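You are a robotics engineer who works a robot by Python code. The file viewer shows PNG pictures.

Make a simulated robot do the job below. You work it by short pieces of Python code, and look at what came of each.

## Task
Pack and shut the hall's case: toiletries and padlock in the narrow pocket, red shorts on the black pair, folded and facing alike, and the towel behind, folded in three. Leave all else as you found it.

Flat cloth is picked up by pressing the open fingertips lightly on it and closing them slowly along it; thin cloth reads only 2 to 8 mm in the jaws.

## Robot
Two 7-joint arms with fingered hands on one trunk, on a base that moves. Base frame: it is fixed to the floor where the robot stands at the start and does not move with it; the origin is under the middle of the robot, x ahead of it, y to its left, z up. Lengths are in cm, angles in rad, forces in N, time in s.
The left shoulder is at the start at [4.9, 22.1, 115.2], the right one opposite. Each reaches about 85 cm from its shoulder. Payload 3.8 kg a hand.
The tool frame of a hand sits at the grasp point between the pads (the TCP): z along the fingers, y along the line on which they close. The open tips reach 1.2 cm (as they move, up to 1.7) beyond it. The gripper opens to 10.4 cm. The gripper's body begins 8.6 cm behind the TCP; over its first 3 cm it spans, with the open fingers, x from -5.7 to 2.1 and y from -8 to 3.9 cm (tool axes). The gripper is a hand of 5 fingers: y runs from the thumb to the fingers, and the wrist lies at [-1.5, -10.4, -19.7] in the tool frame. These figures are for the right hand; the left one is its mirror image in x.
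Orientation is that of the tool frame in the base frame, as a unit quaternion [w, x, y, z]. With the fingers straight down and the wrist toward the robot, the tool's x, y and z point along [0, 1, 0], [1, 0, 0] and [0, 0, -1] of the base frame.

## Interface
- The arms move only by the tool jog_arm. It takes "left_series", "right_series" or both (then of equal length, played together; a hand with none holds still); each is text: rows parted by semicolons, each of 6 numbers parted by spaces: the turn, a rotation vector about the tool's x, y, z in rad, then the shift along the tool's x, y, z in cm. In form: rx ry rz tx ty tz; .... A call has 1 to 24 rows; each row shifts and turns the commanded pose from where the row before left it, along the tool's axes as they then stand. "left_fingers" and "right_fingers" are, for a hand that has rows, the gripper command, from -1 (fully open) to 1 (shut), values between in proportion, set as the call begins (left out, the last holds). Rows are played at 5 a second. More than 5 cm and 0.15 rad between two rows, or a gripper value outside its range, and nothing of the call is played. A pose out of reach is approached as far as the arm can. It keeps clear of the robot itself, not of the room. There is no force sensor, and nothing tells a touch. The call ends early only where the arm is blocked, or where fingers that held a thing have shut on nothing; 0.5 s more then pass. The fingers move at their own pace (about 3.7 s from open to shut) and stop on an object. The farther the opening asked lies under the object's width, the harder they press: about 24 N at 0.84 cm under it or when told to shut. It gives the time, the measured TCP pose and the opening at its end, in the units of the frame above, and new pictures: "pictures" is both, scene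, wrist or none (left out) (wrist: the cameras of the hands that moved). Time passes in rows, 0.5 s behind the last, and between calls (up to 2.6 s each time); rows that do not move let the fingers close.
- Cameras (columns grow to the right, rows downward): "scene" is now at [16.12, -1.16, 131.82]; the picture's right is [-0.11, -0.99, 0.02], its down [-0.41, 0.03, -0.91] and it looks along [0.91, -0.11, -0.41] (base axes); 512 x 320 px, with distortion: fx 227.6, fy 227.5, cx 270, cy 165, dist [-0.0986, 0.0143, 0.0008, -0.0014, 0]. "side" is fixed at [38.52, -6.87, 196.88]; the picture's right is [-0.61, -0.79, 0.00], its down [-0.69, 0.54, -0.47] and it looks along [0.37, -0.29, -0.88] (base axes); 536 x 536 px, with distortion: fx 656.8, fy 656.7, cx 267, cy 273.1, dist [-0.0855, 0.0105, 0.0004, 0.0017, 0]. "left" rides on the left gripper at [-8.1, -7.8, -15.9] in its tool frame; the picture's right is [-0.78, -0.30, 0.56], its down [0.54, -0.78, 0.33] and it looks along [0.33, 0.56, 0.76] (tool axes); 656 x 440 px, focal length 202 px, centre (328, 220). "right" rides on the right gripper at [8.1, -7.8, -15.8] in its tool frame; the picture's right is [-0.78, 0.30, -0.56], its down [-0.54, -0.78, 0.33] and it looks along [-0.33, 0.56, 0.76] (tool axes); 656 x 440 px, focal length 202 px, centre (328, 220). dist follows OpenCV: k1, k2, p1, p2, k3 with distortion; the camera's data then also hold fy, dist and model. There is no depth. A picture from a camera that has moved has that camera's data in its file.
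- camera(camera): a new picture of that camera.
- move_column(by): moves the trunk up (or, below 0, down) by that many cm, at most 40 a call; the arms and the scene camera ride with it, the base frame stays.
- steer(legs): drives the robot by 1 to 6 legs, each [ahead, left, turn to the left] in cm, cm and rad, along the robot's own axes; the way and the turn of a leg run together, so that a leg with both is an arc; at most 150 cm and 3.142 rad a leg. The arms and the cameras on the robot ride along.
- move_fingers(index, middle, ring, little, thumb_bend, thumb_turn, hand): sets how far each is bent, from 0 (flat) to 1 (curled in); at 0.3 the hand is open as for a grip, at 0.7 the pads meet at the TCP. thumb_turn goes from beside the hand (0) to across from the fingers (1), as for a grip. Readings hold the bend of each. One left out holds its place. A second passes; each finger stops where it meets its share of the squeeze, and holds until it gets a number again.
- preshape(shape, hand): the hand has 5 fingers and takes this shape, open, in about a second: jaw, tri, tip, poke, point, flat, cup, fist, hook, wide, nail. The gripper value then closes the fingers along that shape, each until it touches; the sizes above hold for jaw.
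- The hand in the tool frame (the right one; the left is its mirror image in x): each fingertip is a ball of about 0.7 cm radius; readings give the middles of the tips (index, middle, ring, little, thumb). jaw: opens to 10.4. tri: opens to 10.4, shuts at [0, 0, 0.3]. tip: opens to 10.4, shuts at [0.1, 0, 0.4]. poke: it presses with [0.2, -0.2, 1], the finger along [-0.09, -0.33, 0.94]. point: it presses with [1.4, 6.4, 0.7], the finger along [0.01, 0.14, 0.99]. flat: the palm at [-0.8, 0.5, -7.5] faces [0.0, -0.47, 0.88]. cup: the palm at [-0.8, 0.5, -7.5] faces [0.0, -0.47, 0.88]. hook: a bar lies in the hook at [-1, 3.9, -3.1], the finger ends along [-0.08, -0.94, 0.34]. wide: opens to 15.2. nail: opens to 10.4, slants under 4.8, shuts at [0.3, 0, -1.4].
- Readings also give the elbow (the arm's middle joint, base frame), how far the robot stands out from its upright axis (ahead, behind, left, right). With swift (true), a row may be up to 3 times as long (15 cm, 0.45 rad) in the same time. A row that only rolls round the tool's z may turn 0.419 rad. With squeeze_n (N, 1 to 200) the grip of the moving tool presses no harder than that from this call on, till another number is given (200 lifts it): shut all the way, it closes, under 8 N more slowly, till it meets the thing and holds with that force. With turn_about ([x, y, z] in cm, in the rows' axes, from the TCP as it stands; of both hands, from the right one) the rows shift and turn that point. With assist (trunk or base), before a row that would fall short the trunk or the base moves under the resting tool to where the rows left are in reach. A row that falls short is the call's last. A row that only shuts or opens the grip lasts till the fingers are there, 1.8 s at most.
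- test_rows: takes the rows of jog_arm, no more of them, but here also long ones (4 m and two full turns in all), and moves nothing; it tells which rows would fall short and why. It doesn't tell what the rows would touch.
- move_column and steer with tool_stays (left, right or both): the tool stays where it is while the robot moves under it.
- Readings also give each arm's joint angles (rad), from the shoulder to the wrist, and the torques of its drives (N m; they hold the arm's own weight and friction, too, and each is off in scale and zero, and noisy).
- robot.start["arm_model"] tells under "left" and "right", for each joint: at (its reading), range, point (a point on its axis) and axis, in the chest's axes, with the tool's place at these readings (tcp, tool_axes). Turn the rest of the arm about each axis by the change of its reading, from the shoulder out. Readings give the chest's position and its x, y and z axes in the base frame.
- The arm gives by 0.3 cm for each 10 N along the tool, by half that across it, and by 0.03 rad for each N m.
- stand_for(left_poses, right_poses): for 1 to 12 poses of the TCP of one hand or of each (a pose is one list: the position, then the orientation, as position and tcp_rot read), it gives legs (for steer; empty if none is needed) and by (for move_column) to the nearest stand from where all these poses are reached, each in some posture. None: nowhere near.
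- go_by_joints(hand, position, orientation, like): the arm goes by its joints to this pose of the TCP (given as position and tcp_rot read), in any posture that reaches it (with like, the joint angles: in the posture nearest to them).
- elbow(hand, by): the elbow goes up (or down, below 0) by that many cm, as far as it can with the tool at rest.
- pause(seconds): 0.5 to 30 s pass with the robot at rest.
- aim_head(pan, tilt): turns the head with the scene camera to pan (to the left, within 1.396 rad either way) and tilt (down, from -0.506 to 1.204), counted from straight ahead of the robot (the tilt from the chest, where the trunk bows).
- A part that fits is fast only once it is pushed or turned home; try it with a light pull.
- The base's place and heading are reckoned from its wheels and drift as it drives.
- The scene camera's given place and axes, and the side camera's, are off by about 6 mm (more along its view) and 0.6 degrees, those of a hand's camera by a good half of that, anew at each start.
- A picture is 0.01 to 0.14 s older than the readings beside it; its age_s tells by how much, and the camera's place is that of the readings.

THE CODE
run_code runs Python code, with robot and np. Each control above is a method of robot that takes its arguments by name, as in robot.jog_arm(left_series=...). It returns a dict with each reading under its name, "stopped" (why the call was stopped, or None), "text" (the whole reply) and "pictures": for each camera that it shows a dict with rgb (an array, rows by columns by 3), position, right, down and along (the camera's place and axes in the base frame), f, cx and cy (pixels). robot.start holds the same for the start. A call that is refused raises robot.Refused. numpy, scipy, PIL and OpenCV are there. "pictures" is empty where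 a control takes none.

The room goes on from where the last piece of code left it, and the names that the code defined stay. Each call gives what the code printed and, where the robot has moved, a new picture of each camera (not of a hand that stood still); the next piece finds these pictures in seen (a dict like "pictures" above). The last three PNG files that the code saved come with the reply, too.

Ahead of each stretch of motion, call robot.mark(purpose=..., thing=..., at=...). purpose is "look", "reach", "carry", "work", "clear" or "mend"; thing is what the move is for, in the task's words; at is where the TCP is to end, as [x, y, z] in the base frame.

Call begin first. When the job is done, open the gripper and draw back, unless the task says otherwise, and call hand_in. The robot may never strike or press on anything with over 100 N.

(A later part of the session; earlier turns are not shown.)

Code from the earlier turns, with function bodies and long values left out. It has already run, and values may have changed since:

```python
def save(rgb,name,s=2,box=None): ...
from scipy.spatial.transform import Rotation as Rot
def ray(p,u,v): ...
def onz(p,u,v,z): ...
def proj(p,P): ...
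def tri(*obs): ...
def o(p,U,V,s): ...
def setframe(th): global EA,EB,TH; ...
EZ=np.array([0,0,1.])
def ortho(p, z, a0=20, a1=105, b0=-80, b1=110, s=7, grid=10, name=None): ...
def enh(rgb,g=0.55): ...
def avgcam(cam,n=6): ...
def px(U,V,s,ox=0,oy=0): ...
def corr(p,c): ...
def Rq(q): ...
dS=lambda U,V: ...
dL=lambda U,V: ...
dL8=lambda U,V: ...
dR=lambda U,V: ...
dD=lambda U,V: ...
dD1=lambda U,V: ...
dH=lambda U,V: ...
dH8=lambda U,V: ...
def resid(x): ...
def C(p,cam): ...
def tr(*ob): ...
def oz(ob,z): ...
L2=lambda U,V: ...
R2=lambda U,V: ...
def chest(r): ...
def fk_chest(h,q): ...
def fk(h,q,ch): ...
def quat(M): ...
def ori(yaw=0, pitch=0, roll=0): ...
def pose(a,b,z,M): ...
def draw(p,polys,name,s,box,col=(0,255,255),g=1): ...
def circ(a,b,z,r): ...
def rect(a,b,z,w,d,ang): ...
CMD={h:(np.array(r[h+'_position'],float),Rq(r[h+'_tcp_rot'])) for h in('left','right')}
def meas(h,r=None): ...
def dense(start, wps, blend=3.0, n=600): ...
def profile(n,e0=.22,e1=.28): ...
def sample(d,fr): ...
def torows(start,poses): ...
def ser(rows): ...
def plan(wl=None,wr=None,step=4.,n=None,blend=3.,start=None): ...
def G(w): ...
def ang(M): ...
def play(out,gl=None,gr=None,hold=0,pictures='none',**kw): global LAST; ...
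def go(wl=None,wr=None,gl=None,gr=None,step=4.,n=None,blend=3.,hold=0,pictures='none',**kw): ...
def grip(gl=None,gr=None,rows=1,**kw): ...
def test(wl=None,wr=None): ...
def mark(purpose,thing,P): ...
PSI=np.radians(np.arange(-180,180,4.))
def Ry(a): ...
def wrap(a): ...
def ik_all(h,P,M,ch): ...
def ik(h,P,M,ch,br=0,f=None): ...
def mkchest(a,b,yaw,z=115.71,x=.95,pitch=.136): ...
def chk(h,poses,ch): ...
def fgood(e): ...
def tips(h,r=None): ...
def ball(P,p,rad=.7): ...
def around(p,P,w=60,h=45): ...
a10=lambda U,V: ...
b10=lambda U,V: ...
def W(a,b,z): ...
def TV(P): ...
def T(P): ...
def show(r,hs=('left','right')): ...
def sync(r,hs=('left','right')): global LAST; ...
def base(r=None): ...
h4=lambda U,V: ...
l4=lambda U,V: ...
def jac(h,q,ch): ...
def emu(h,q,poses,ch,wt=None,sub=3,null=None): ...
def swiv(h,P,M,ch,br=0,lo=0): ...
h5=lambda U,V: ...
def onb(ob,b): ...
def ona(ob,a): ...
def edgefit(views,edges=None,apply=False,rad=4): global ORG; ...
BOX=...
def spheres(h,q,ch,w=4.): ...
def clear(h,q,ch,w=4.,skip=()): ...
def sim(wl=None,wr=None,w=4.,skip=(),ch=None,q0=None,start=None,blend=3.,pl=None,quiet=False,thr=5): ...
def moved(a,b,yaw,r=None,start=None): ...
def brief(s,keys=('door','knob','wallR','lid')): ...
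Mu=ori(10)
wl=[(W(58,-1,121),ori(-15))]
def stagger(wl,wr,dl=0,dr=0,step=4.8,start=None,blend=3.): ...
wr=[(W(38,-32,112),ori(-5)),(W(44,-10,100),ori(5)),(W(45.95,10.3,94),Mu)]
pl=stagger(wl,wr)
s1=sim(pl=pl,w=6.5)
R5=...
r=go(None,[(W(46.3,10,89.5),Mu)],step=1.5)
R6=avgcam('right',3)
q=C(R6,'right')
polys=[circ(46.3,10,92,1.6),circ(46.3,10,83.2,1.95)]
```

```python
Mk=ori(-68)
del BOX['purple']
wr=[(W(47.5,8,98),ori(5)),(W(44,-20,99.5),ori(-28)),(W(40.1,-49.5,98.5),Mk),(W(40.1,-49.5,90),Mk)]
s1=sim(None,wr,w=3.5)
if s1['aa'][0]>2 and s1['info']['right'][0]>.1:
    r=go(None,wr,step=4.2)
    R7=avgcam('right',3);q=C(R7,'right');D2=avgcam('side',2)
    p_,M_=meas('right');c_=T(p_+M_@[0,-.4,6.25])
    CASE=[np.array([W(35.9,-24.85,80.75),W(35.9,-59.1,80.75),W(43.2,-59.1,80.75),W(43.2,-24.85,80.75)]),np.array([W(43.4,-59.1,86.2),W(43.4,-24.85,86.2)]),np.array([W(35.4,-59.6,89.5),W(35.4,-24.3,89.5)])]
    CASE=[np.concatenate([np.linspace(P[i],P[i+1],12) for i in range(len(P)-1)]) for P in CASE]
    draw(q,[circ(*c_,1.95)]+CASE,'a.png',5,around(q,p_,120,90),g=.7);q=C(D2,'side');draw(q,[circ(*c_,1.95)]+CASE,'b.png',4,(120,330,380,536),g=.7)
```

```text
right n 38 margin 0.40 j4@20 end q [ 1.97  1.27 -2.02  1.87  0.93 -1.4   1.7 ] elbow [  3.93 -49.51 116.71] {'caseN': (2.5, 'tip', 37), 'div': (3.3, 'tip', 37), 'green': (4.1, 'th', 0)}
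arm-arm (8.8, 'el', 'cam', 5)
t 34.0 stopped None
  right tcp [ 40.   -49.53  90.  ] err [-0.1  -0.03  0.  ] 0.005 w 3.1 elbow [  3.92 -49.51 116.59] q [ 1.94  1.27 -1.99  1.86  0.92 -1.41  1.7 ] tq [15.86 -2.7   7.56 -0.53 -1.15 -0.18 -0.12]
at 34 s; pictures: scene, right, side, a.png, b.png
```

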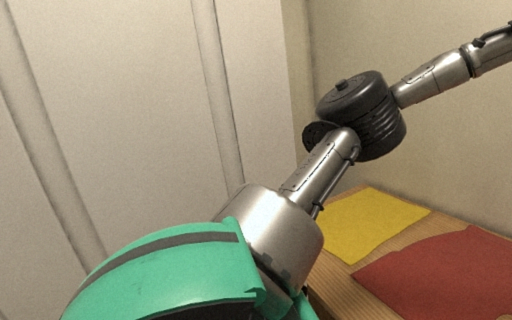

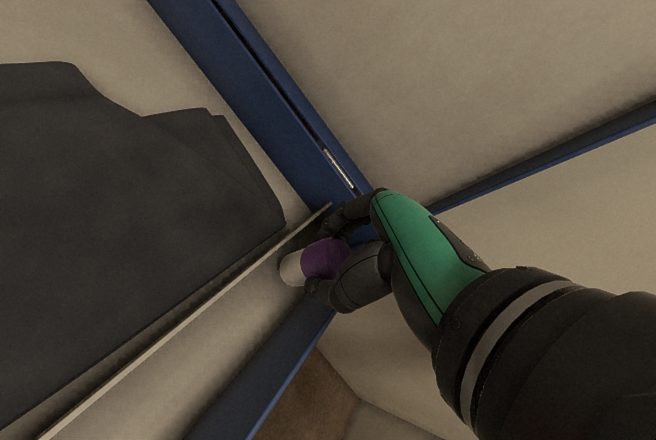

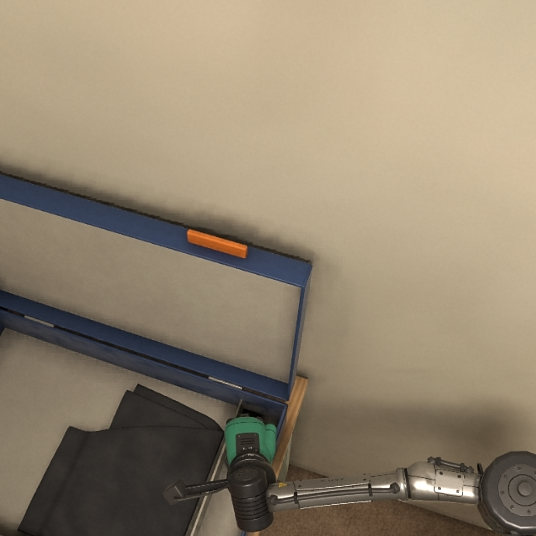

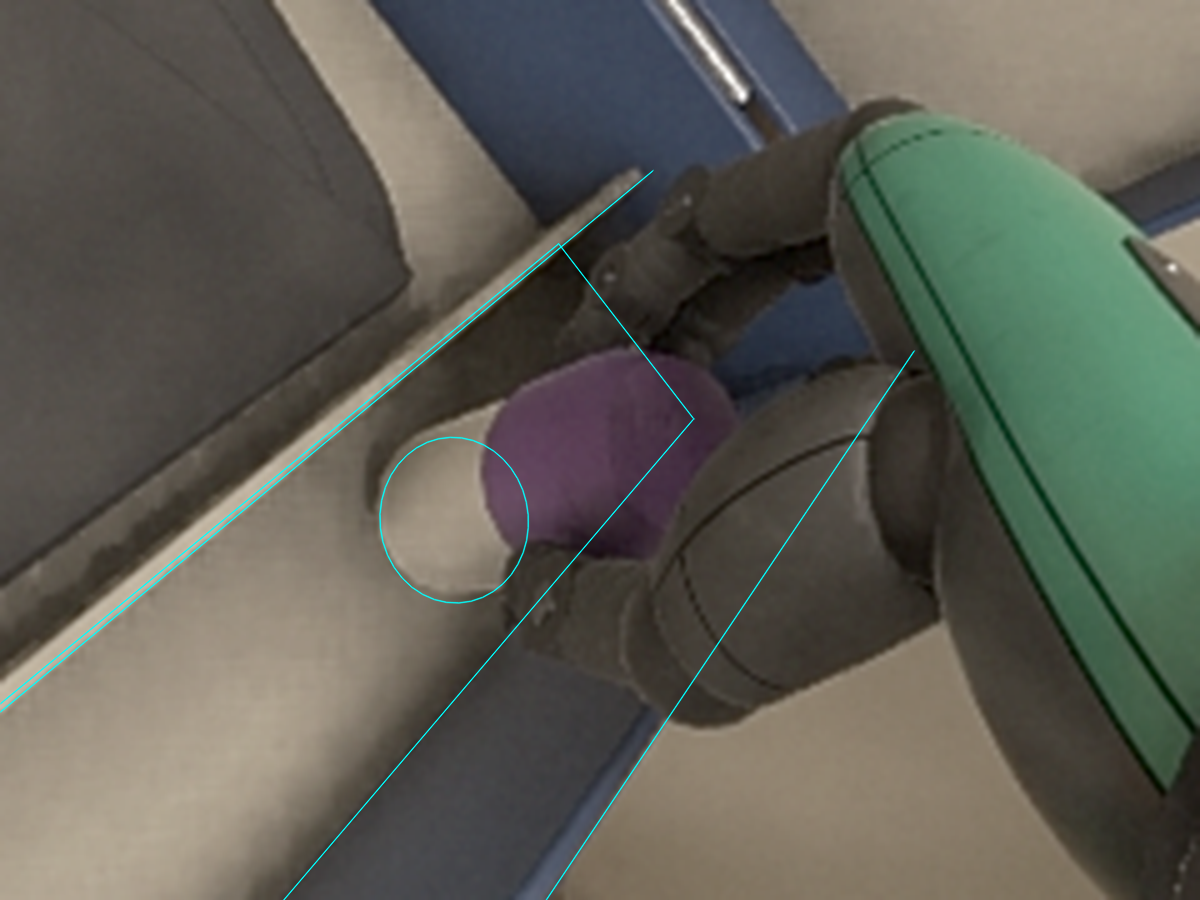

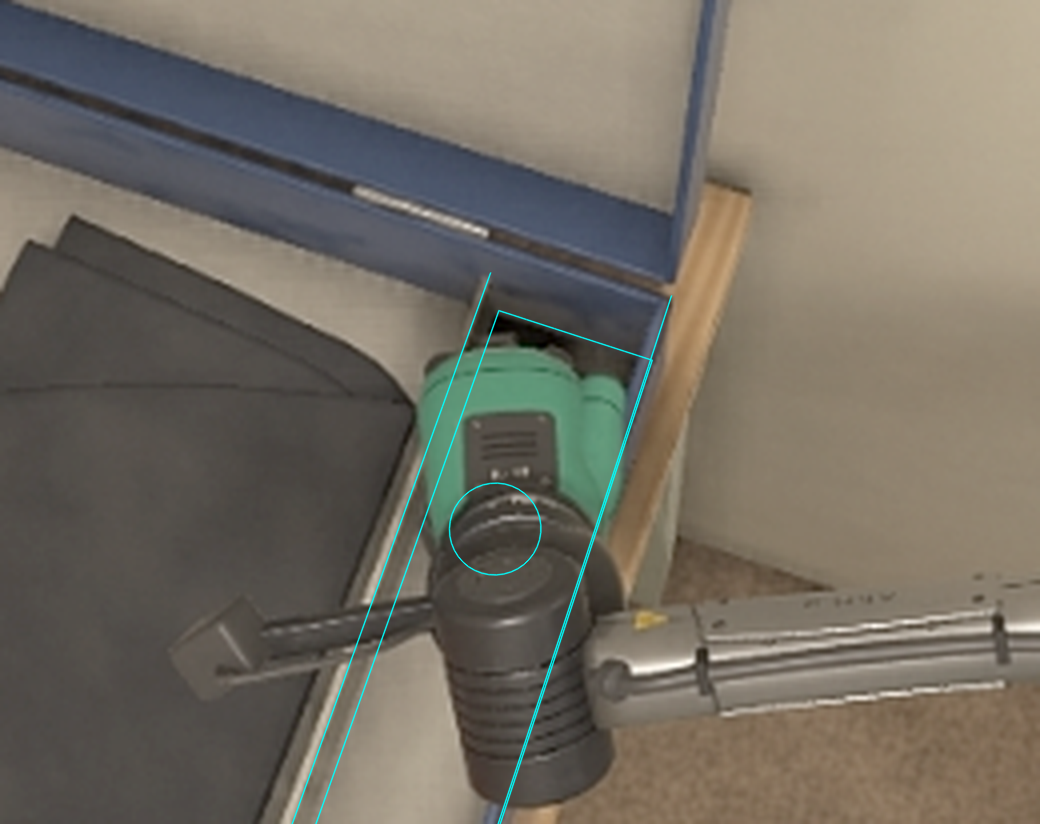

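```python
r=go(None,[(W(40.25,-49.5,86.95),Mk)],step=1.2)
mark('clear','toiletries (purple deodorant)',W(40.25,-49.5,97))
r=grip(gr=G(5.4),rows=1)
print(r['right_fingertips'])
Mg=ori(-5)
mark('reach','toiletries (green bottle)',W(40.3,2.15,87))
wr=[(W(40.25,-49.3,98),Mk),(W(41,-20,99),ori(-30)),(W(40.3,2.15,96),Mg)]
s1=sim(None,wr,w=6)
if r['right_grip_width']>4.6:
    r=go(None,wr,step=4.8)
    r2=robot.aim_head(pan=-0.2,tilt=0.85);LAST=r2
    R8=avgcam('right',3);q=C(R8,'right');H6=avgcam('scene',3)
    polys=[circ(40.25,2.1,91.2,1.45),circ(40.25,2.1,88,2.2),circ(40.25,2.1,80.2,2.2)]
    draw(q,polys+[ball(t,q) for t in tips('right')[[0,1,4]]],'a.png',6,around(q,W(40,2,88),95,75),g=.8)
```

```text
t 35.3 stopped None
  right tcp [ 40.24 -49.55  87.07] err [-0.01 -0.05  0.12] 0.005 w 3.12 elbow [  4.61 -49.38 116.  ] q [ 1.87  1.25 -2.    1.83  0.88 -1.35  1.74] tq [13.33 -2.63  6.45 -0.91 -0.63 -0.24 -0.09]
t 37.0 stopped None
  right tcp [ 40.22 -49.53  86.92] err [-0.03 -0.03 -0.03] 0.005 w 5.35 elbow [  4.61 -49.38 116.  ] q [ 1.87  1.25 -2.    1.83  0.88 -1.35  1.74] tq [15.71 -2.54  7.06 -0.67 -1.03 -0.18 -0.11]
[[0.91, 3.41, 0.43], [-0.89, 3.45, 0.41], [-2.47, -0.68, -5.65], [-3.58, -0.82, -6.19], [0.0, -3.5, 0.34]]
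right n 31 margin 0.31 j4@17 end q [ 1.94  0.25 -1.74  2.    1.08 -1.44  1.72] elbow [ 25.21 -30.54 121.53] {'caseN': (1.7, 'th', 0), 'caseR': (4.2, 'fing', 0), 'div': (1.2, 'tip', 0), 'lid': (4.8, 'fing', 0), 'green': (3.9, 'tip', 30)}
arm-arm (11.6, 'up', 'cam', 30)
t 40.9 stopped None
  right tcp [40.21  2.17 95.92] err [-0.09  0.02 -0.08] 0.004 w 5.35 elbow [ 25.15 -30.3  122.09] q [ 1.97  0.24 -1.76  2.    1.11 -1.43  1.73] tq [17.49  1.35  6.99 -2.32 -0.96 -0.1  -0.14]
at 43 s; pictures: scene, right, side, a.png
```

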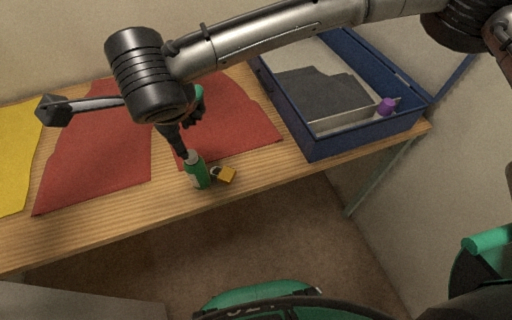

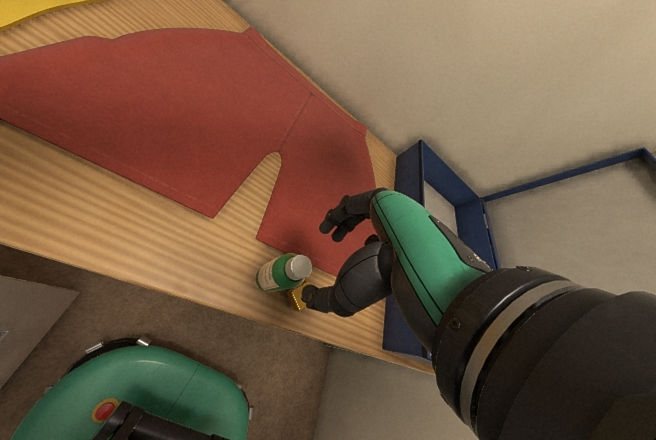

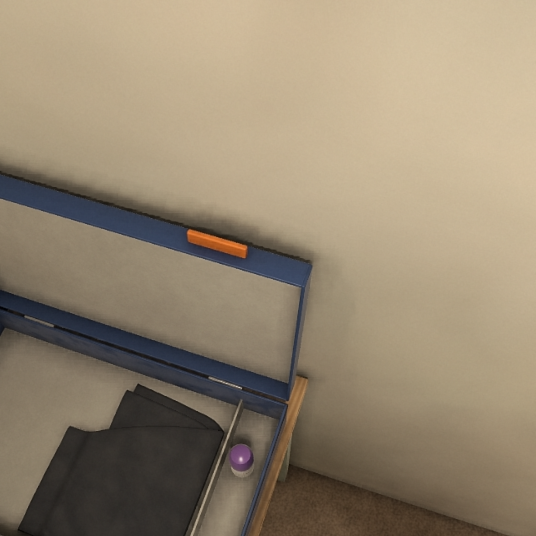

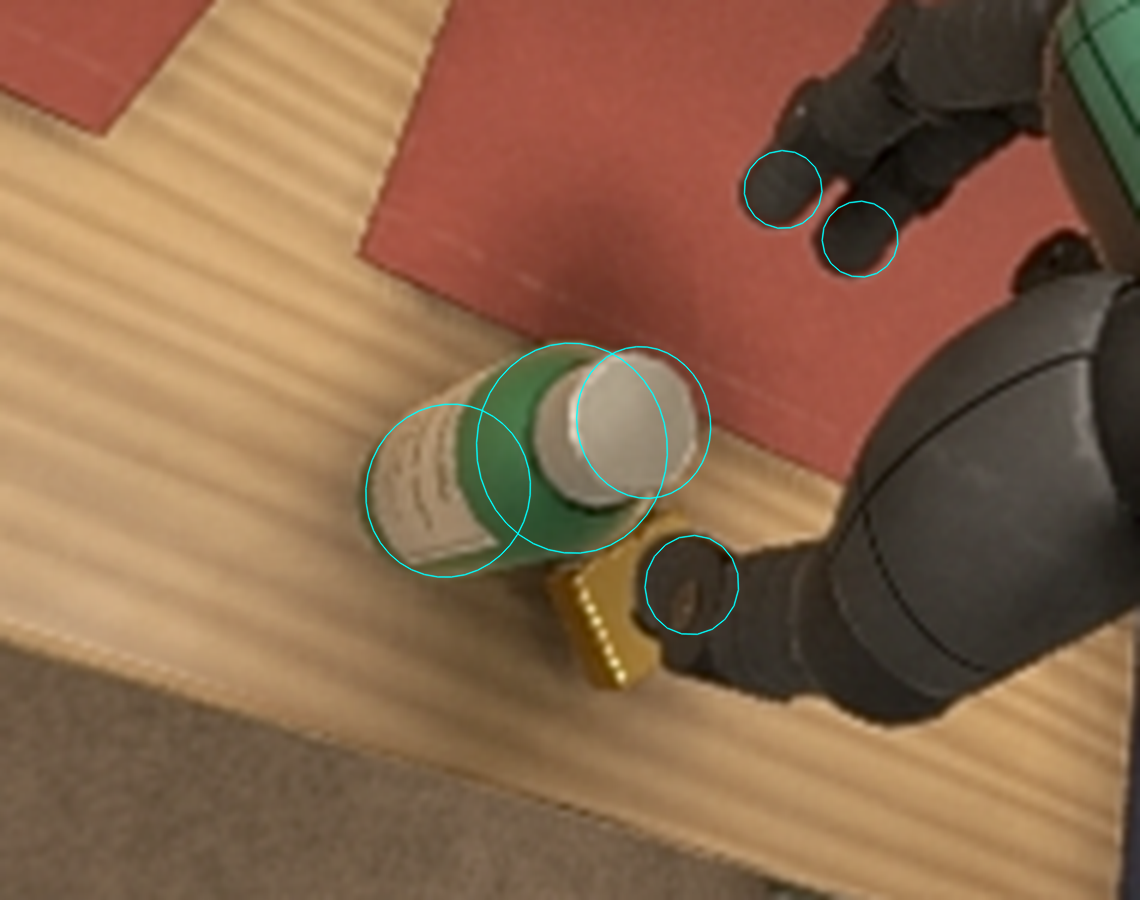

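```python
BOX['purple']=((38.1,-51.3,80),(42.1,-47.3,89.6));del BOX['green']
r=go(None,[(W(40.35,2.25,86.9),Mg)],gr=G(6.6),step=2.8)
r=grip(gr=1,rows=1)
print(r['right_fingertips'],r['right_bend']);w0=r['right_grip_width']
mark('carry','toiletries (green bottle)',W(40.25,-41.7,87.4))
r=go(None,[(W(40.35,2.3,89.5),Mg)],step=1.5,hold=0)
R9=avgcam('right',2);q=C(R9,'right');p_,M_=meas('right');c_=T(p_+M_@[0,-.2,6.7])
draw(q,[circ(*c_,2.2),circ(c_[0],c_[1],c_[2]+10.9,1.45)],'a.png',6,around(q,p_,95,75),g=.8);
```

```text
t 44.1 stopped None
  right tcp [40.27  2.21 86.86] err [-0.08 -0.04 -0.04] 0.002 w 6.46 elbow [ 26.34 -29.07 118.12] q [ 1.84  0.18 -1.93  1.96  0.91 -1.33  1.84] tq [18.76  1.33  6.92 -0.67 -0.91 -0.41 -0.08]
t 46.0 stopped None
  right tcp [40.29  2.21 86.82] err [-0.06 -0.04 -0.08] 0.002 w 3.5 elbow [ 26.34 -29.07 118.12] q [ 1.84  0.18 -1.93  1.96  0.91 -1.33  1.84] tq [18.58  1.25  7.07 -0.91 -0.97 -0.26 -0.12]
[[0.9, 2.27, 0.43], [-0.97, 2.54, 0.44], [-2.5, -0.72, -6.01], [-3.6, -0.83, -6.57], [-0.05, -2.86, 0.29]] [0.57, 0.57, 0.98, 0.99, 0.55, 1.0]
t 46.9 stopped None
  right tcp [40.25  2.24 89.44] err [-0.1  -0.06 -0.06] 0.002 w 3.41 elbow [ 26.05 -29.48 119.21] q [ 1.88  0.2  -1.88  1.98  0.96 -1.36  1.81] tq [18.54  1.    7.24 -1.49 -1.21 -0.31 -0.08]
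at 47 s; pictures: scene, right, side, a.png
```

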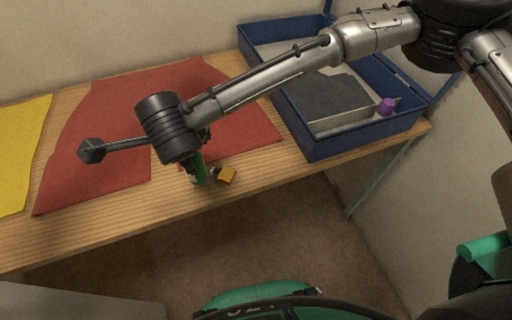

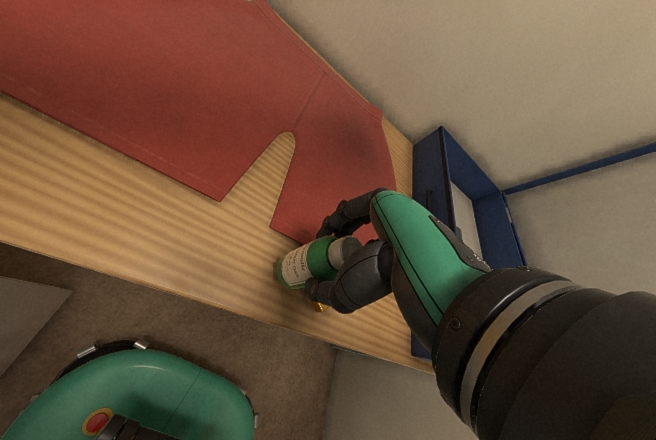

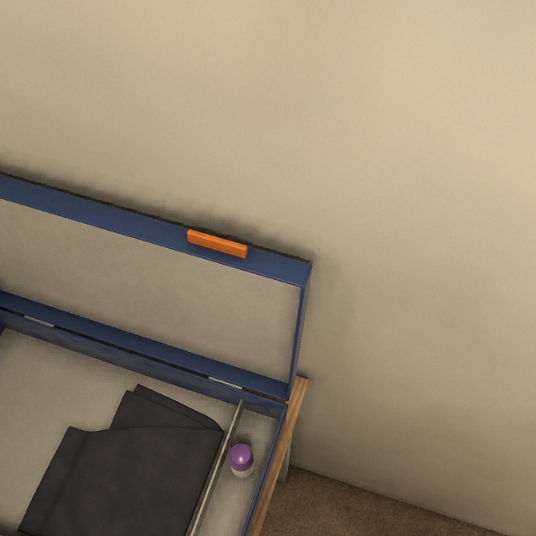

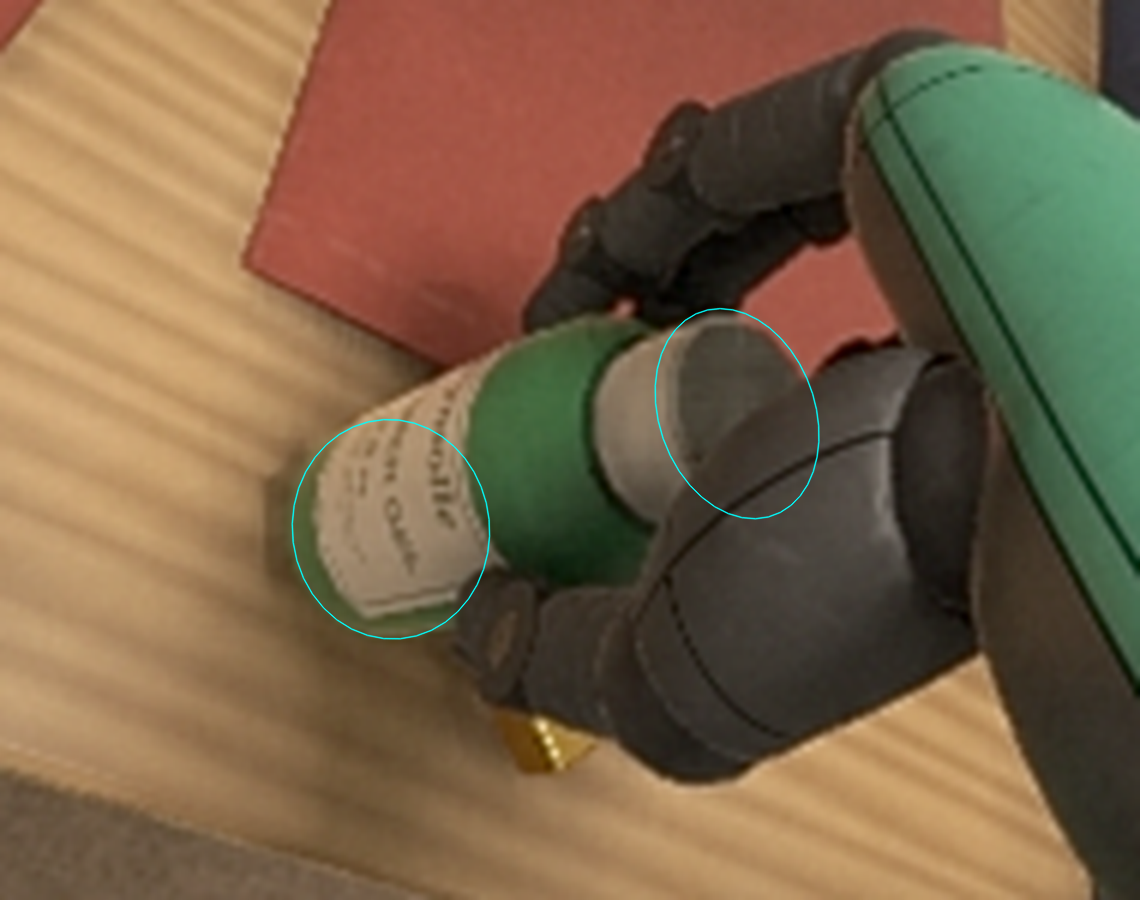

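```python
wr=[(W(40.4,0,99),ori(-8)),(W(40.25,-39,100),ori(-66)),(W(40.25,-41.7,97),Mk),(W(40.25,-41.7,89.5),Mk)]
s1=sim(None,wr,w=3.5)
r=go(None,wr,step=4.2)
if not r['stopped'] and r['right_grip_width']>3.1:
    r=go(None,[(W(40.25,-41.7,87.35),Mk)],step=1.0,pictures='wrist')
```

```text
right n 30 margin 0.32 j4@13 end q [ 1.95  1.15 -2.02  1.99  0.94 -1.51  1.91] elbow [  7.33 -48.61 117.28] {'caseN': (2.6, 'tip', 29), 'div': (2.8, 'tip', 29), 'purple': (2.5, 'fing', 29)}
arm-arm (12.4, 'el', 'cam', 5)
t 51.1 stopped None
  right tcp [ 40.16 -41.78  89.47] err [-0.09 -0.08 -0.03] 0.005 w 3.34 elbow [  7.34 -48.57 117.4 ] q [ 1.95  1.15 -2.03  1.99  0.94 -1.51  1.91] tq [16.61 -2.81  7.37 -0.75 -1.17 -0.36 -0.09]
t 52.0 stopped None
  right tcp [ 40.21 -41.79  87.47] err [-0.04 -0.09  0.12] 0.006 w 3.34 elbow [  7.74 -48.48 116.8 ] q [ 1.91  1.14 -2.04  1.97  0.91 -1.48  1.94] tq [15.78 -2.08  6.58 -0.44 -0.81 -0.52 -0.12]
at 52 s; pictures: scene, right, side
```

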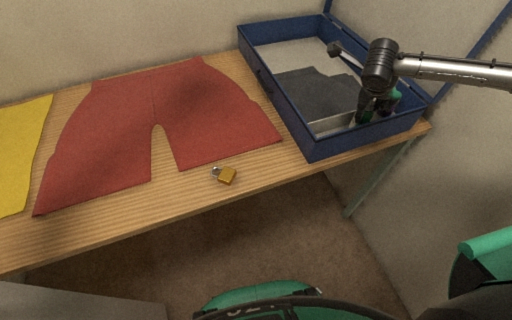

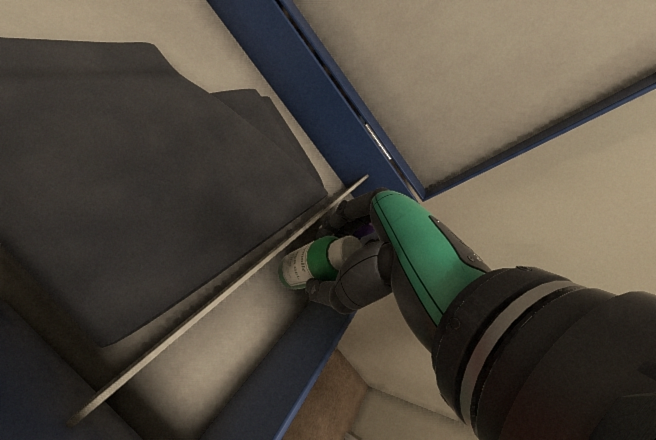

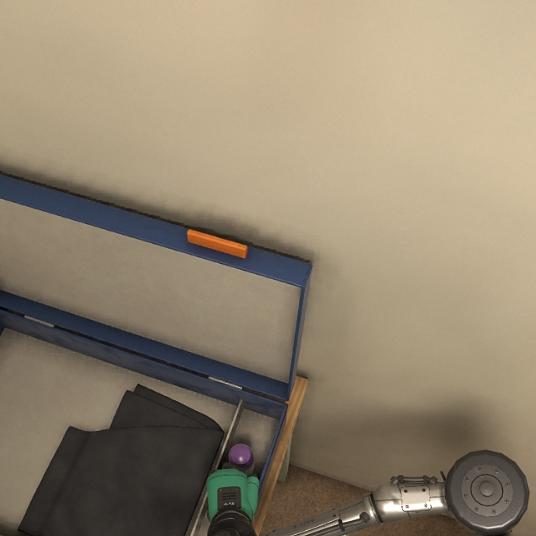

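```python
mark('clear','toiletries (green bottle)',W(46,-42,112))
r=grip(gr=G(5.3),rows=1)
Mp=ori(-44)
wl=[(W(46,-6,104),ori(-34)),(W(39.45,-4.0,90),Mp),(W(39.45,-4.0,85),Mp)];wr=[(W(40.25,-41.7,100),Mk),(W(50,-42,113),ori(-10))]
pl=stagger(wl,wr,step=4.6);s1=sim(pl=pl,w=5.5)
s2=sim([(W(39.45,-4.0,81.4),Mp),(W(39.45,-5,94),Mp),(W(39.4,-32.5,95),ori(-87)),(W(39.4,-32.5,82),ori(-87))],q0=s1['q'],start=s1['start'],blend=0,w=5)
```

```text
t 53.5 stopped None
  right tcp [ 40.2  -41.77  87.33] err [-0.05 -0.07 -0.02] 0.005 w 5.28 elbow [  7.74 -48.48 116.8 ] q [ 1.9   1.13 -2.04  1.97  0.91 -1.48  1.94] tq [16.4  -2.45  6.86 -0.58 -1.02 -0.38 -0.1 ]
left n 12 margin 0.28 j4@9 end q [ 1.61  0.78 -1.81  2.2   0.74 -1.    1.11] elbow [ 32.62  36.39 112.23] {'door': (-0.7, 'el', 9), 'table': (3.7, 'tip', 11)}
right n 12 margin 0.35 j6@3 end q [ 2.2   1.05 -1.73  1.5   1.52 -1.27  0.45] elbow [  8.55 -47.19 122.79] {'caseN': (2.3, 'tip', 0), 'div': (2.5, 'tip', 0), 'purple': (1.6, 'tip', 0)}
arm-arm (15.6, 'cam', 'cam', 4)
left n 28 margin 0.22 j2@27 end q [ 1.46 -0.19 -1.67  0.99  1.5  -0.75 -0.17] elbow [ 31.98   9.22 108.02] {'door': (-0.3, 'el', 0), 'table': (0.2, 'tip', 2), 'caseL': (1.3, 'palm', 27), 'caseN': (0.8, 'thb', 27), 'div': (-1.2, 'curl', 27)}
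arm-arm (9.7, 'wr', 'cam', 19)
at 54 s; pictures: scene, right, side
```

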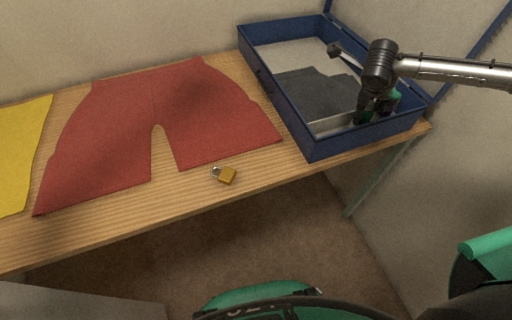

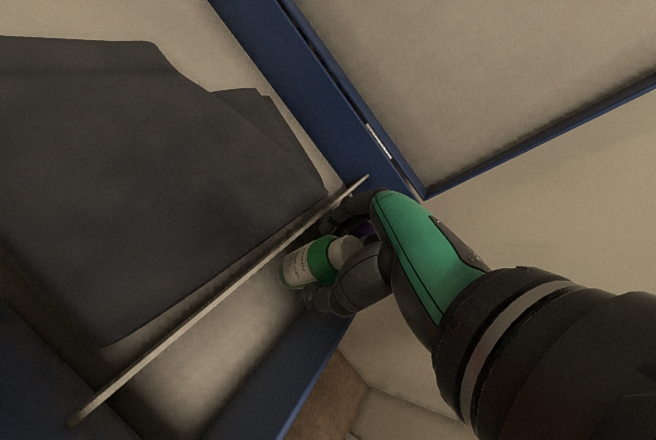

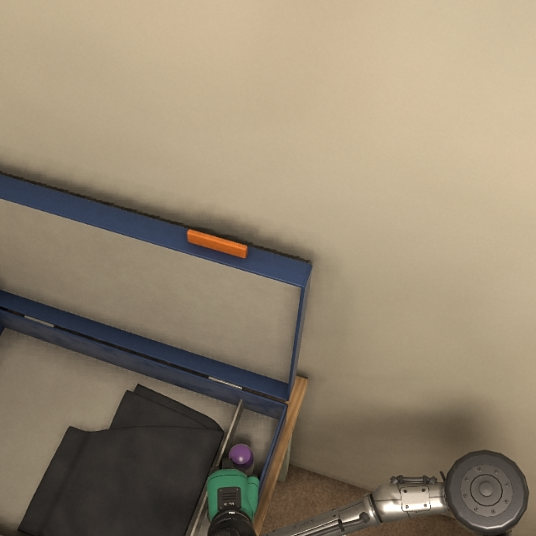

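```python
r=go(None,[(W(40.25,-41.7,100),Mk),(W(50,-38,113),ori(-10))],step=4.6)
BOX['green']=((37.9,-43.8,80),(42.4,-39.3,91.7))
c,A=chest(LAST);hd=LAST['robot x, y, heading'][2];fw=np.array([np.cos(hd),np.sin(hd),0]);lf=np.array([-fw[1],fw[0],0]);o0=np.array([*LAST['robot x, y, heading'][:2],0])
Mf=np.c_[lf,fw,-EZ]@Rot.from_rotvec([-.5,0,0]).as_matrix()
import re
def probe(x,z):
    wr_=o0+fw*x+lf*22.1+EZ*z;P=wr_-Mf@np.array([1.5,-10.4,-19.7])
    return robot.test_rows(left_series=ser(torows(CMD['left'],[(P,Mf)])))['text'].split('\n')[0]
for z in(100,):
    for x in range(62,90,3): print(x,z,probe(x,z)[:330])
```

```text
t 56.4 stopped None
  right tcp [ 49.92 -37.95 112.98] err [-0.08  0.05 -0.02] 0.005 w 5.28 elbow [  9.25 -46.85 123.  ] q [ 2.2   1.03 -1.71  1.59  1.5  -1.29  0.56] tq [17.73 -4.41  7.3  -1.63 -0.69  0.77 -0.06]
62 100 every row is in reach
65 100 every row is in reach
68 100 left hand would fall short: row 1 (row 1: the arm is stretched; short by 4.0 cm and 0.052 rad; the last pose is in reach with the trunk moved by -15.0 cm; with assist the robot looks for a place from which the rows are in reach)
71 100 left hand would fall short: row 1 (row 1: the arm is stretched; short by 8.4 cm and 0.087 rad; the last pose is in reach with the trunk moved by -10.0 cm; with assist the robot looks for a place from which the rows are in reach)
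74 100 left hand would fall short: row 1 (row 1: the arm is stretched; short by 12.8 cm and 0.14 rad; the last pose is in reach with the trunk moved by -20.0 cm; with assist the robot looks for a place from which the rows are in reach)
77 100 left hand would fall short: row 1 (row 1: the arm is stretched; short by 17.2 cm and 0.175 rad; no clear posture reaches the last pose from here; it does with the base 10.0 cm ahead and 0.0 to the left and the trunk moved by -15.0; with assist the robot looks for a place from which the rows are in reach)
80 100 left hand would fall short: row 1 (row 1: the arm is stretched; short by 21.4 cm and 0.209 rad; no clear posture reaches the last pose from here; it does with the base 20.0 cm ahead and 0.0 to the left; with assist the robot looks for a place from which the rows are in reach)
83 100 left hand would fall short: row 1 (row 1: the arm is stretched; short by 25.4 cm and 0.227 rad; no clear posture reaches the last pose from here; it does with the base 20.0 cm ahead and 0.0 to the left and the trunk moved by -15.0; with assist the robot looks for a place from which the rows are in reach)
86 100 left hand would fall short: row 1 (row 1: the arm is stretched; short by 29.3 cm and 0.244 rad; no clear posture reaches the last pose from here; it does with the base 20.0 cm ahead and 0.0 to the left and the trunk moved by -15.0; with assist the robot looks for a place from which the rows are in reach)
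89 100 left hand would fall short: row 1 (row 1: the arm is stretched; short by 33.2 cm and 0.279 rad; no clear posture reaches the last pose from here; it does with the base 20.0 cm ahead and 0.0 to the left and the trunk moved by -15.0; with assist the robot looks for a place from which the rows are in reach)
at 56 s; pictures: scene, right, side
```

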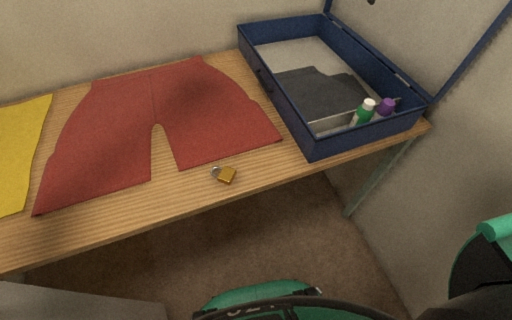

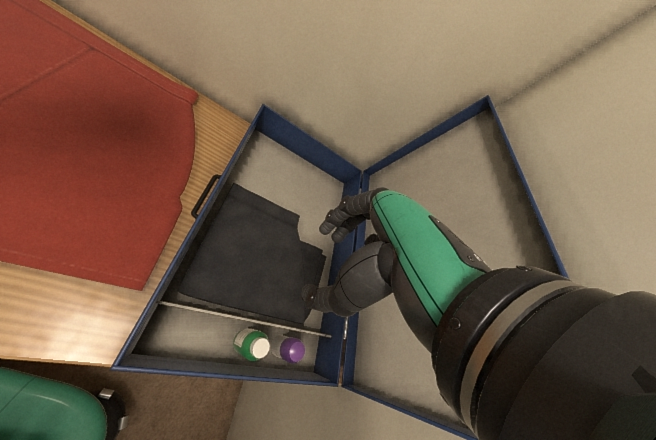

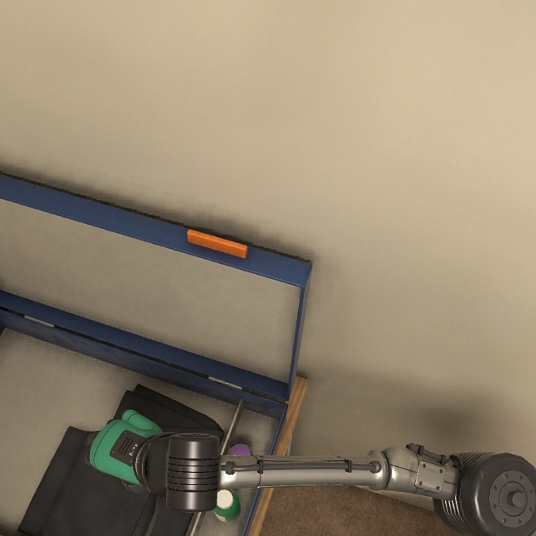

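```python
for a,b,yaw in[(-2,-4,-11),(0,-3,-11),(2,-2,-11),(4,-1,-8),(0,0,-16),(-2,2,-19),(3,-4,-5),(6,-4,0)]:
    ch,s0=moved(a,b,yaw);k=dict(ch=ch,quiet=True)
    s1=sim([(W(45,-6,100),ori(-38)),(W(39.45,-4.0,88),Mp),(W(39.45,-4.0,81.4),Mp)],start=s0,**k)
    s2=sim([(W(39.45,-5,94),Mp),(W(39.4,-32.5,95),ori(-87)),(W(39.4,-32.5,82),ori(-87))],q0=s1['q'],start=s1['start'],**k)
    print((a,b,yaw),brief(s1),brief(s2),'R',{k:round(v[0],1) for k,v in clear('right',LAST['right_joint angles'],ch).items() if v[0]<12})
```

```text
(-2, -4, -11) ({'l': (0.18, -0.8)}, 14.0) ({'l': (0.16, -0.5)}, 11.2) R {'wallR': np.float64(10.3)}
(0, -3, -11) ({'l': (0.13, -0.9)}, 13.8) ({'l': (0.11, -0.5)}, 11.0) R {'wallR': np.float64(11.3)}
(2, -2, -11) ({'l': (0.09, 0.3)}, 13.6) ({'l': (0.07, 0.8)}, 11.1) R {}
(4, -1, -8) ({'l': (0.1, 1.2)}, 13.0) ({'l': (0.08, 1.6)}, 10.5) R {}
(0, 0, -16) ({'l': (0.12, 0.6)}, 13.8) ({'l': (0.1, 1.0)}, 11.0) R {}
(-2, 2, -19) ({'l': (0.18, 0.4)}, 13.8) ({'l': (0.16, 0.8)}, 10.7) R {}
(3, -4, -5) ({'l': (0.11, -0.8)}, 13.3) ({'l': (0.09, -0.3)}, 11.0) R {'wallR': np.float64(11.8)}
(6, -4, 0) ({'l': (0.08, -0.1)}, 12.9) ({'l': (0.06, 0.2)}, 6.2) R {'lid3': np.float64(11.4), 'lid4': np.float64(9.8), 'lid5': np.float64(10.1)}
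at 56 s; pictures: none, as the robot has not moved
```

```python
def elb_q(h,by,q=None,pose_=None,ch=None):
    ch=ch or chest(LAST);q=np.array(LAST[h+'_joint angles'] if q is None else q);P,M=pose_ or meas(h)
    Q,mg,el,w=ik_all(h,P,M,ch);e=np.abs(Q-q).max(-1);br,i=np.unravel_index(e.argmin(),e.shape);z0=el[i,2]
    d=1 if (el[(i+1)%len(PSI),2]-z0)*by>0 else -1
    while abs(el[i,2]-z0)<abs(by)-.5:
        j=(i+d)%len(PSI)
        if (el[j,2]-el[i,2])*by<=0 or mg[br,j]<.03: break
        i=j
    return Q[br,i]
for by in(-20,-16,-12,4,7):
    q=elb_q('left',by);print(by,q,T(fk('left',q,chest(LAST))[2][3]))
    s1=sim([(W(45,-6,100),ori(-38)),(W(39.45,-4.0,88),Mp),(W(39.45,-4.0,81.4),Mp)],q0={'left':q},thr=6)
    s2=sim([(W(39.45,-5,94),Mp),(W(39.4,-32.5,95),ori(-87)),(W(39.4,-32.5,82),ori(-87))],q0=s1['q'],start=s1['start'],thr=6)
```

```text
-20 [ 1.63  0.17 -0.55  1.33  0.6  -1.97  0.5 ] [ 36.17  20.23 115.28]
left n 23 margin 0.02 j6@2 end q [ 0.52  0.55 -0.82  2.15  0.42 -1.35  0.45] elbow [20.92 33.47 91.64] {'door': (2.1, 'el', 22), 'knob': (-4.7, 'el', 22), 'table': (0.1, 'tip', 22)}
arm-arm (12.5, 'cam', 'cam', 4)
left n 27 margin 0.11 j2@19 end q [ 1.04 -0.28 -1.01  0.99  0.83 -1.1  -0.35] elbow [26.89  7.96 99.34] {'door': (2.3, 'el', 0), 'knob': (-4.5, 'el', 0), 'table': (0.7, 'tip', 26), 'caseL': (1.3, 'palm', 26), 'caseN': (0.8, 'thb', 26), 'div': (-1.2, 'curl', 26), 'green': (1.6, 'fing', 21)}
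arm-arm (8.3, 'wr', 'cam', 17)
-16 [ 1.63  0.17 -0.55  1.33  0.6  -1.97  0.5 ] [ 36.17  20.23 115.28]
left n 23 margin 0.02 j6@2 end q [ 0.52  0.55 -0.82  2.15  0.42 -1.35  0.45] elbow [20.92 33.47 91.64] {'door': (2.1, 'el', 22), 'knob': (-4.7, 'el', 22), 'table': (0.1, 'tip', 22)}
arm-arm (12.5, 'cam', 'cam', 4)
left n 27 margin 0.11 j2@19 end q [ 1.04 -0.28 -1.01  0.99  0.83 -1.1  -0.35] elbow [26.89  7.96 99.34] {'door': (2.3, 'el', 0), 'knob': (-4.5, 'el', 0), 'table': (0.7, 'tip', 26), 'caseL': (1.3, 'palm', 26), 'caseN': (0.8, 'thb', 26), 'div': (-1.2, 'curl', 26), 'green': (1.6, 'fing', 21)}
arm-arm (8.3, 'wr', 'cam', 17)
-12 [ 1.63  0.17 -0.55  1.33  0.6  -1.97  0.5 ] [ 36.17  20.23 115.28]
left n 23 margin 0.02 j6@2 end q [ 0.52  0.55 -0.82  2.15  0.42 -1.35  0.45] elbow [20.92 33.47 91.64] {'door': (2.1, 'el', 22), 'knob': (-4.7, 'el', 22), 'table': (0.1, 'tip', 22)}
arm-arm (12.5, 'cam', 'cam', 4)
left n 27 margin 0.11 j2@19 end q [ 1.04 -0.28 -1.01  0.99  0.83 -1.1  -0.35] elbow [26.89  7.96 99.34] {'door': (2.3, 'el', 0), 'knob': (-4.5, 'el', 0), 'table': (0.7, 'tip', 26), 'caseL': (1.3, 'palm', 26), 'caseN': (0.8, 'thb', 26), 'div': (-1.2, 'curl', 26), 'green': (1.6, 'fing', 21)}
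arm-arm (8.3, 'wr', 'cam', 17)
4 [ 2.34  0.49 -1.74  1.33  1.63 -1.37  0.78] [ 30.8   29.27 130.8 ]
left n 23 margin 0.29 j4@17 end q [ 1.79  0.68 -2.1   2.15  0.65 -0.85  1.33] elbow [ 34.02  33.92 115.54] {'door': (1.1, 'el', 16), 'table': (0.1, 'tip', 22)}
arm-arm (12.5, 'cam', 'cam', 4)
left n 27 margin 0.20 j2@26 end q [ 1.56 -0.2  -1.82  0.99  1.68 -0.67 -0.17] elbow [ 32.34   8.78 110.27] {'door': (1.2, 'el', 5), 'table': (0.7, 'tip', 26), 'caseL': (1.3, 'palm', 26), 'caseN': (0.8, 'thb', 26), 'div': (-1.2, 'curl', 26), 'green': (1.6, 'fing', 21)}
arm-arm (8.3, 'wr', 'cam', 17)
7 [ 2.49  0.45 -1.97  1.33  1.81 -1.25  0.77] [ 28.81  28.78 133.64]
left n 23 margin 0.28 j3@22 end q [ 1.96  0.58 -2.28  2.15  0.63 -0.76  1.51] elbow [ 34.53  31.47 119.71] {'door': (2.8, 'el', 8), 'table': (0.1, 'tip', 22)}
arm-arm (12.5, 'cam', 'cam', 4)
left n 27 margin 0.18 j2@26 end q [ 1.63 -0.22 -1.93  0.99  1.82 -0.61 -0.19] elbow [ 32.32   8.28 111.89] {'door': (3.3, 'el', 6), 'table': (0.7, 'tip', 26), 'caseL': (1.3, 'palm', 26), 'caseN': (0.8, 'thb', 26), 'div': (-1.2, 'curl', 26), 'green': (1.6, 'fing', 21)}
arm-arm (8.3, 'wr', 'cam', 17)
at 56 s; pictures: none, as the robot has not moved
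```

```python
mark('mend','padlock',W(39.45,-4.0,81.4))
r=robot.elbow(hand='left',by=7);LAST=r;show(r,['left'])
wl=[(W(45,-6,100),ori(-38)),(W(39.5,-3.95,89),Mp),(W(39.5,-3.95,85),Mp)]
s1=sim(wl,w=5.8)
if s1['info']['left'][1]['door'][0]>2 and s1['info']['left'][0]>.1:
    r=go(wl,gl=G(5.8),step=4.6)
    L5=avgcam('left',3);q=C(L5,'left')
    polys=[rect(39.35,-4.08,81.6,3.0,3.8,-43.7),rect(39.35,-4.08,80.2,3.0,3.8,-43.7)]
    draw(q,polys+[ball(t,q) for t in tips('left')[[0,1,4]]],'a.png',8,around(q,W(39.4,-4,83),70,55),g=.7)
```

```text
t 57.8 stopped None
  left tcp [ 58.07  -0.97 120.96] err [ 0.07  0.03 -0.04] 0.005 w 0.0 elbow [ 28.56  28.63 134.01] q [ 2.5   0.45 -2.    1.33  1.83 -1.23  0.76] tq [11.11 -0.07  2.97 -3.85 -0.6   0.37  0.02]
left n 21 margin 0.28 j3@20 end q [ 2.09  0.58 -2.29  2.2   0.75 -0.74  1.48] elbow [ 33.67  31.83 122.89] {'door': (3.1, 'el', 8), 'table': (3.7, 'tip', 20)}
arm-arm (12.5, 'cam', 'cam', 4)
t 60.7 stopped None
  left tcp [39.51 -3.94 85.04] err [0.01 0.01 0.04] 0.003 w 5.76 elbow [ 33.7   32.85 121.4 ] q [ 2.03  0.63 -2.23  2.2   0.75 -0.78  1.42] tq [10.36 -0.15  3.61  1.23 -0.59  0.03 -0.02]
at 61 s; pictures: scene, left, side, a.png
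```

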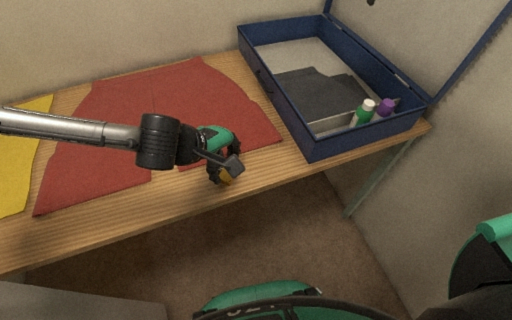

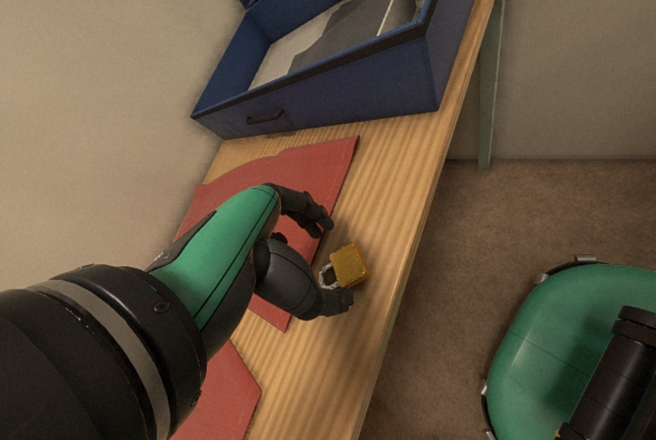

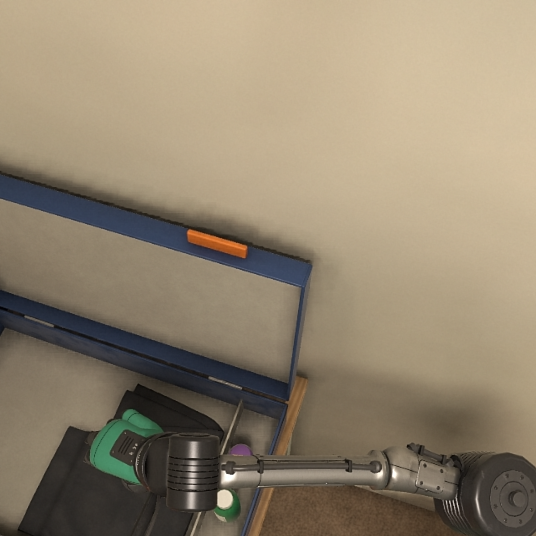

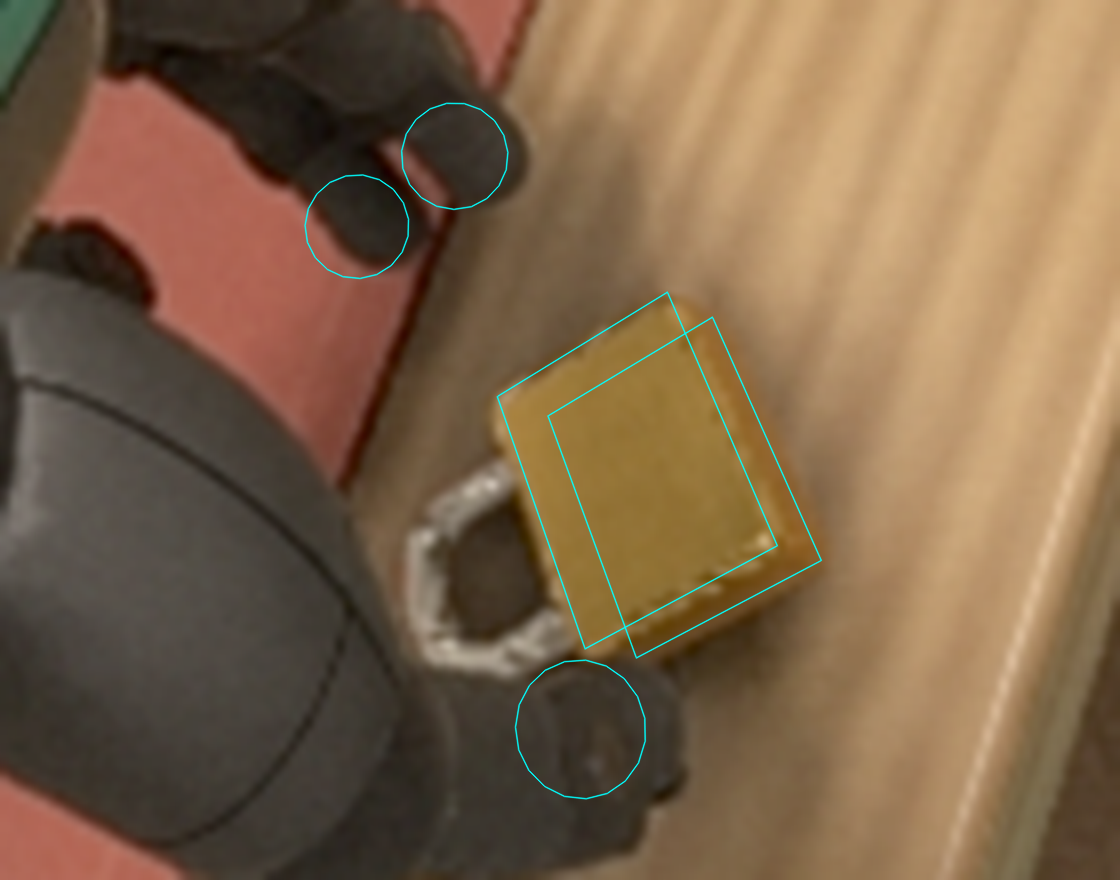

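```python
tq0=np.array(LAST['left_joint torques'])
r=go([(W(39.48,-4.05,81.55),Mp)],step=1.3)
print(r['left_fingertips'])
def force(h,tq0,r=None):
    r=r or LAST;p,M,J,_=jac(h,r[h+'_joint angles'],chest(r));d=np.array(r[h+'_joint torques'])-tq0
    return TV(-np.linalg.lstsq(J[:3].T/100,d,rcond=None)[0])
print('F',force('left',tq0))
L6=avgcam('left',3);q=C(L6,'left')
draw(q,polys+[ball(t,q) for t in tips('left')[[0,1,4]]],'a.png',8,around(q,W(39.4,-4,82),70,55),g=.6);
```

```text
t 61.8 stopped None
  left tcp [39.49 -4.09 81.56] err [ 0.01 -0.04  0.01] 0.005 w 5.76 elbow [ 34.45  31.97 119.01] q [ 1.94  0.6  -2.25  2.15  0.64 -0.78  1.48] tq [ 9.83  0.07  3.57  2.   -0.67 -0.08  0.02]
[[-0.79, 3.63, 0.39], [0.96, 3.61, 0.44], [2.51, -0.76, -5.45], [3.62, -0.81, -6.22], [0.06, -3.66, 0.27]]
F [ 1.55 -1.3  -0.93]
at 62 s; pictures: scene, left, side, a.png
```

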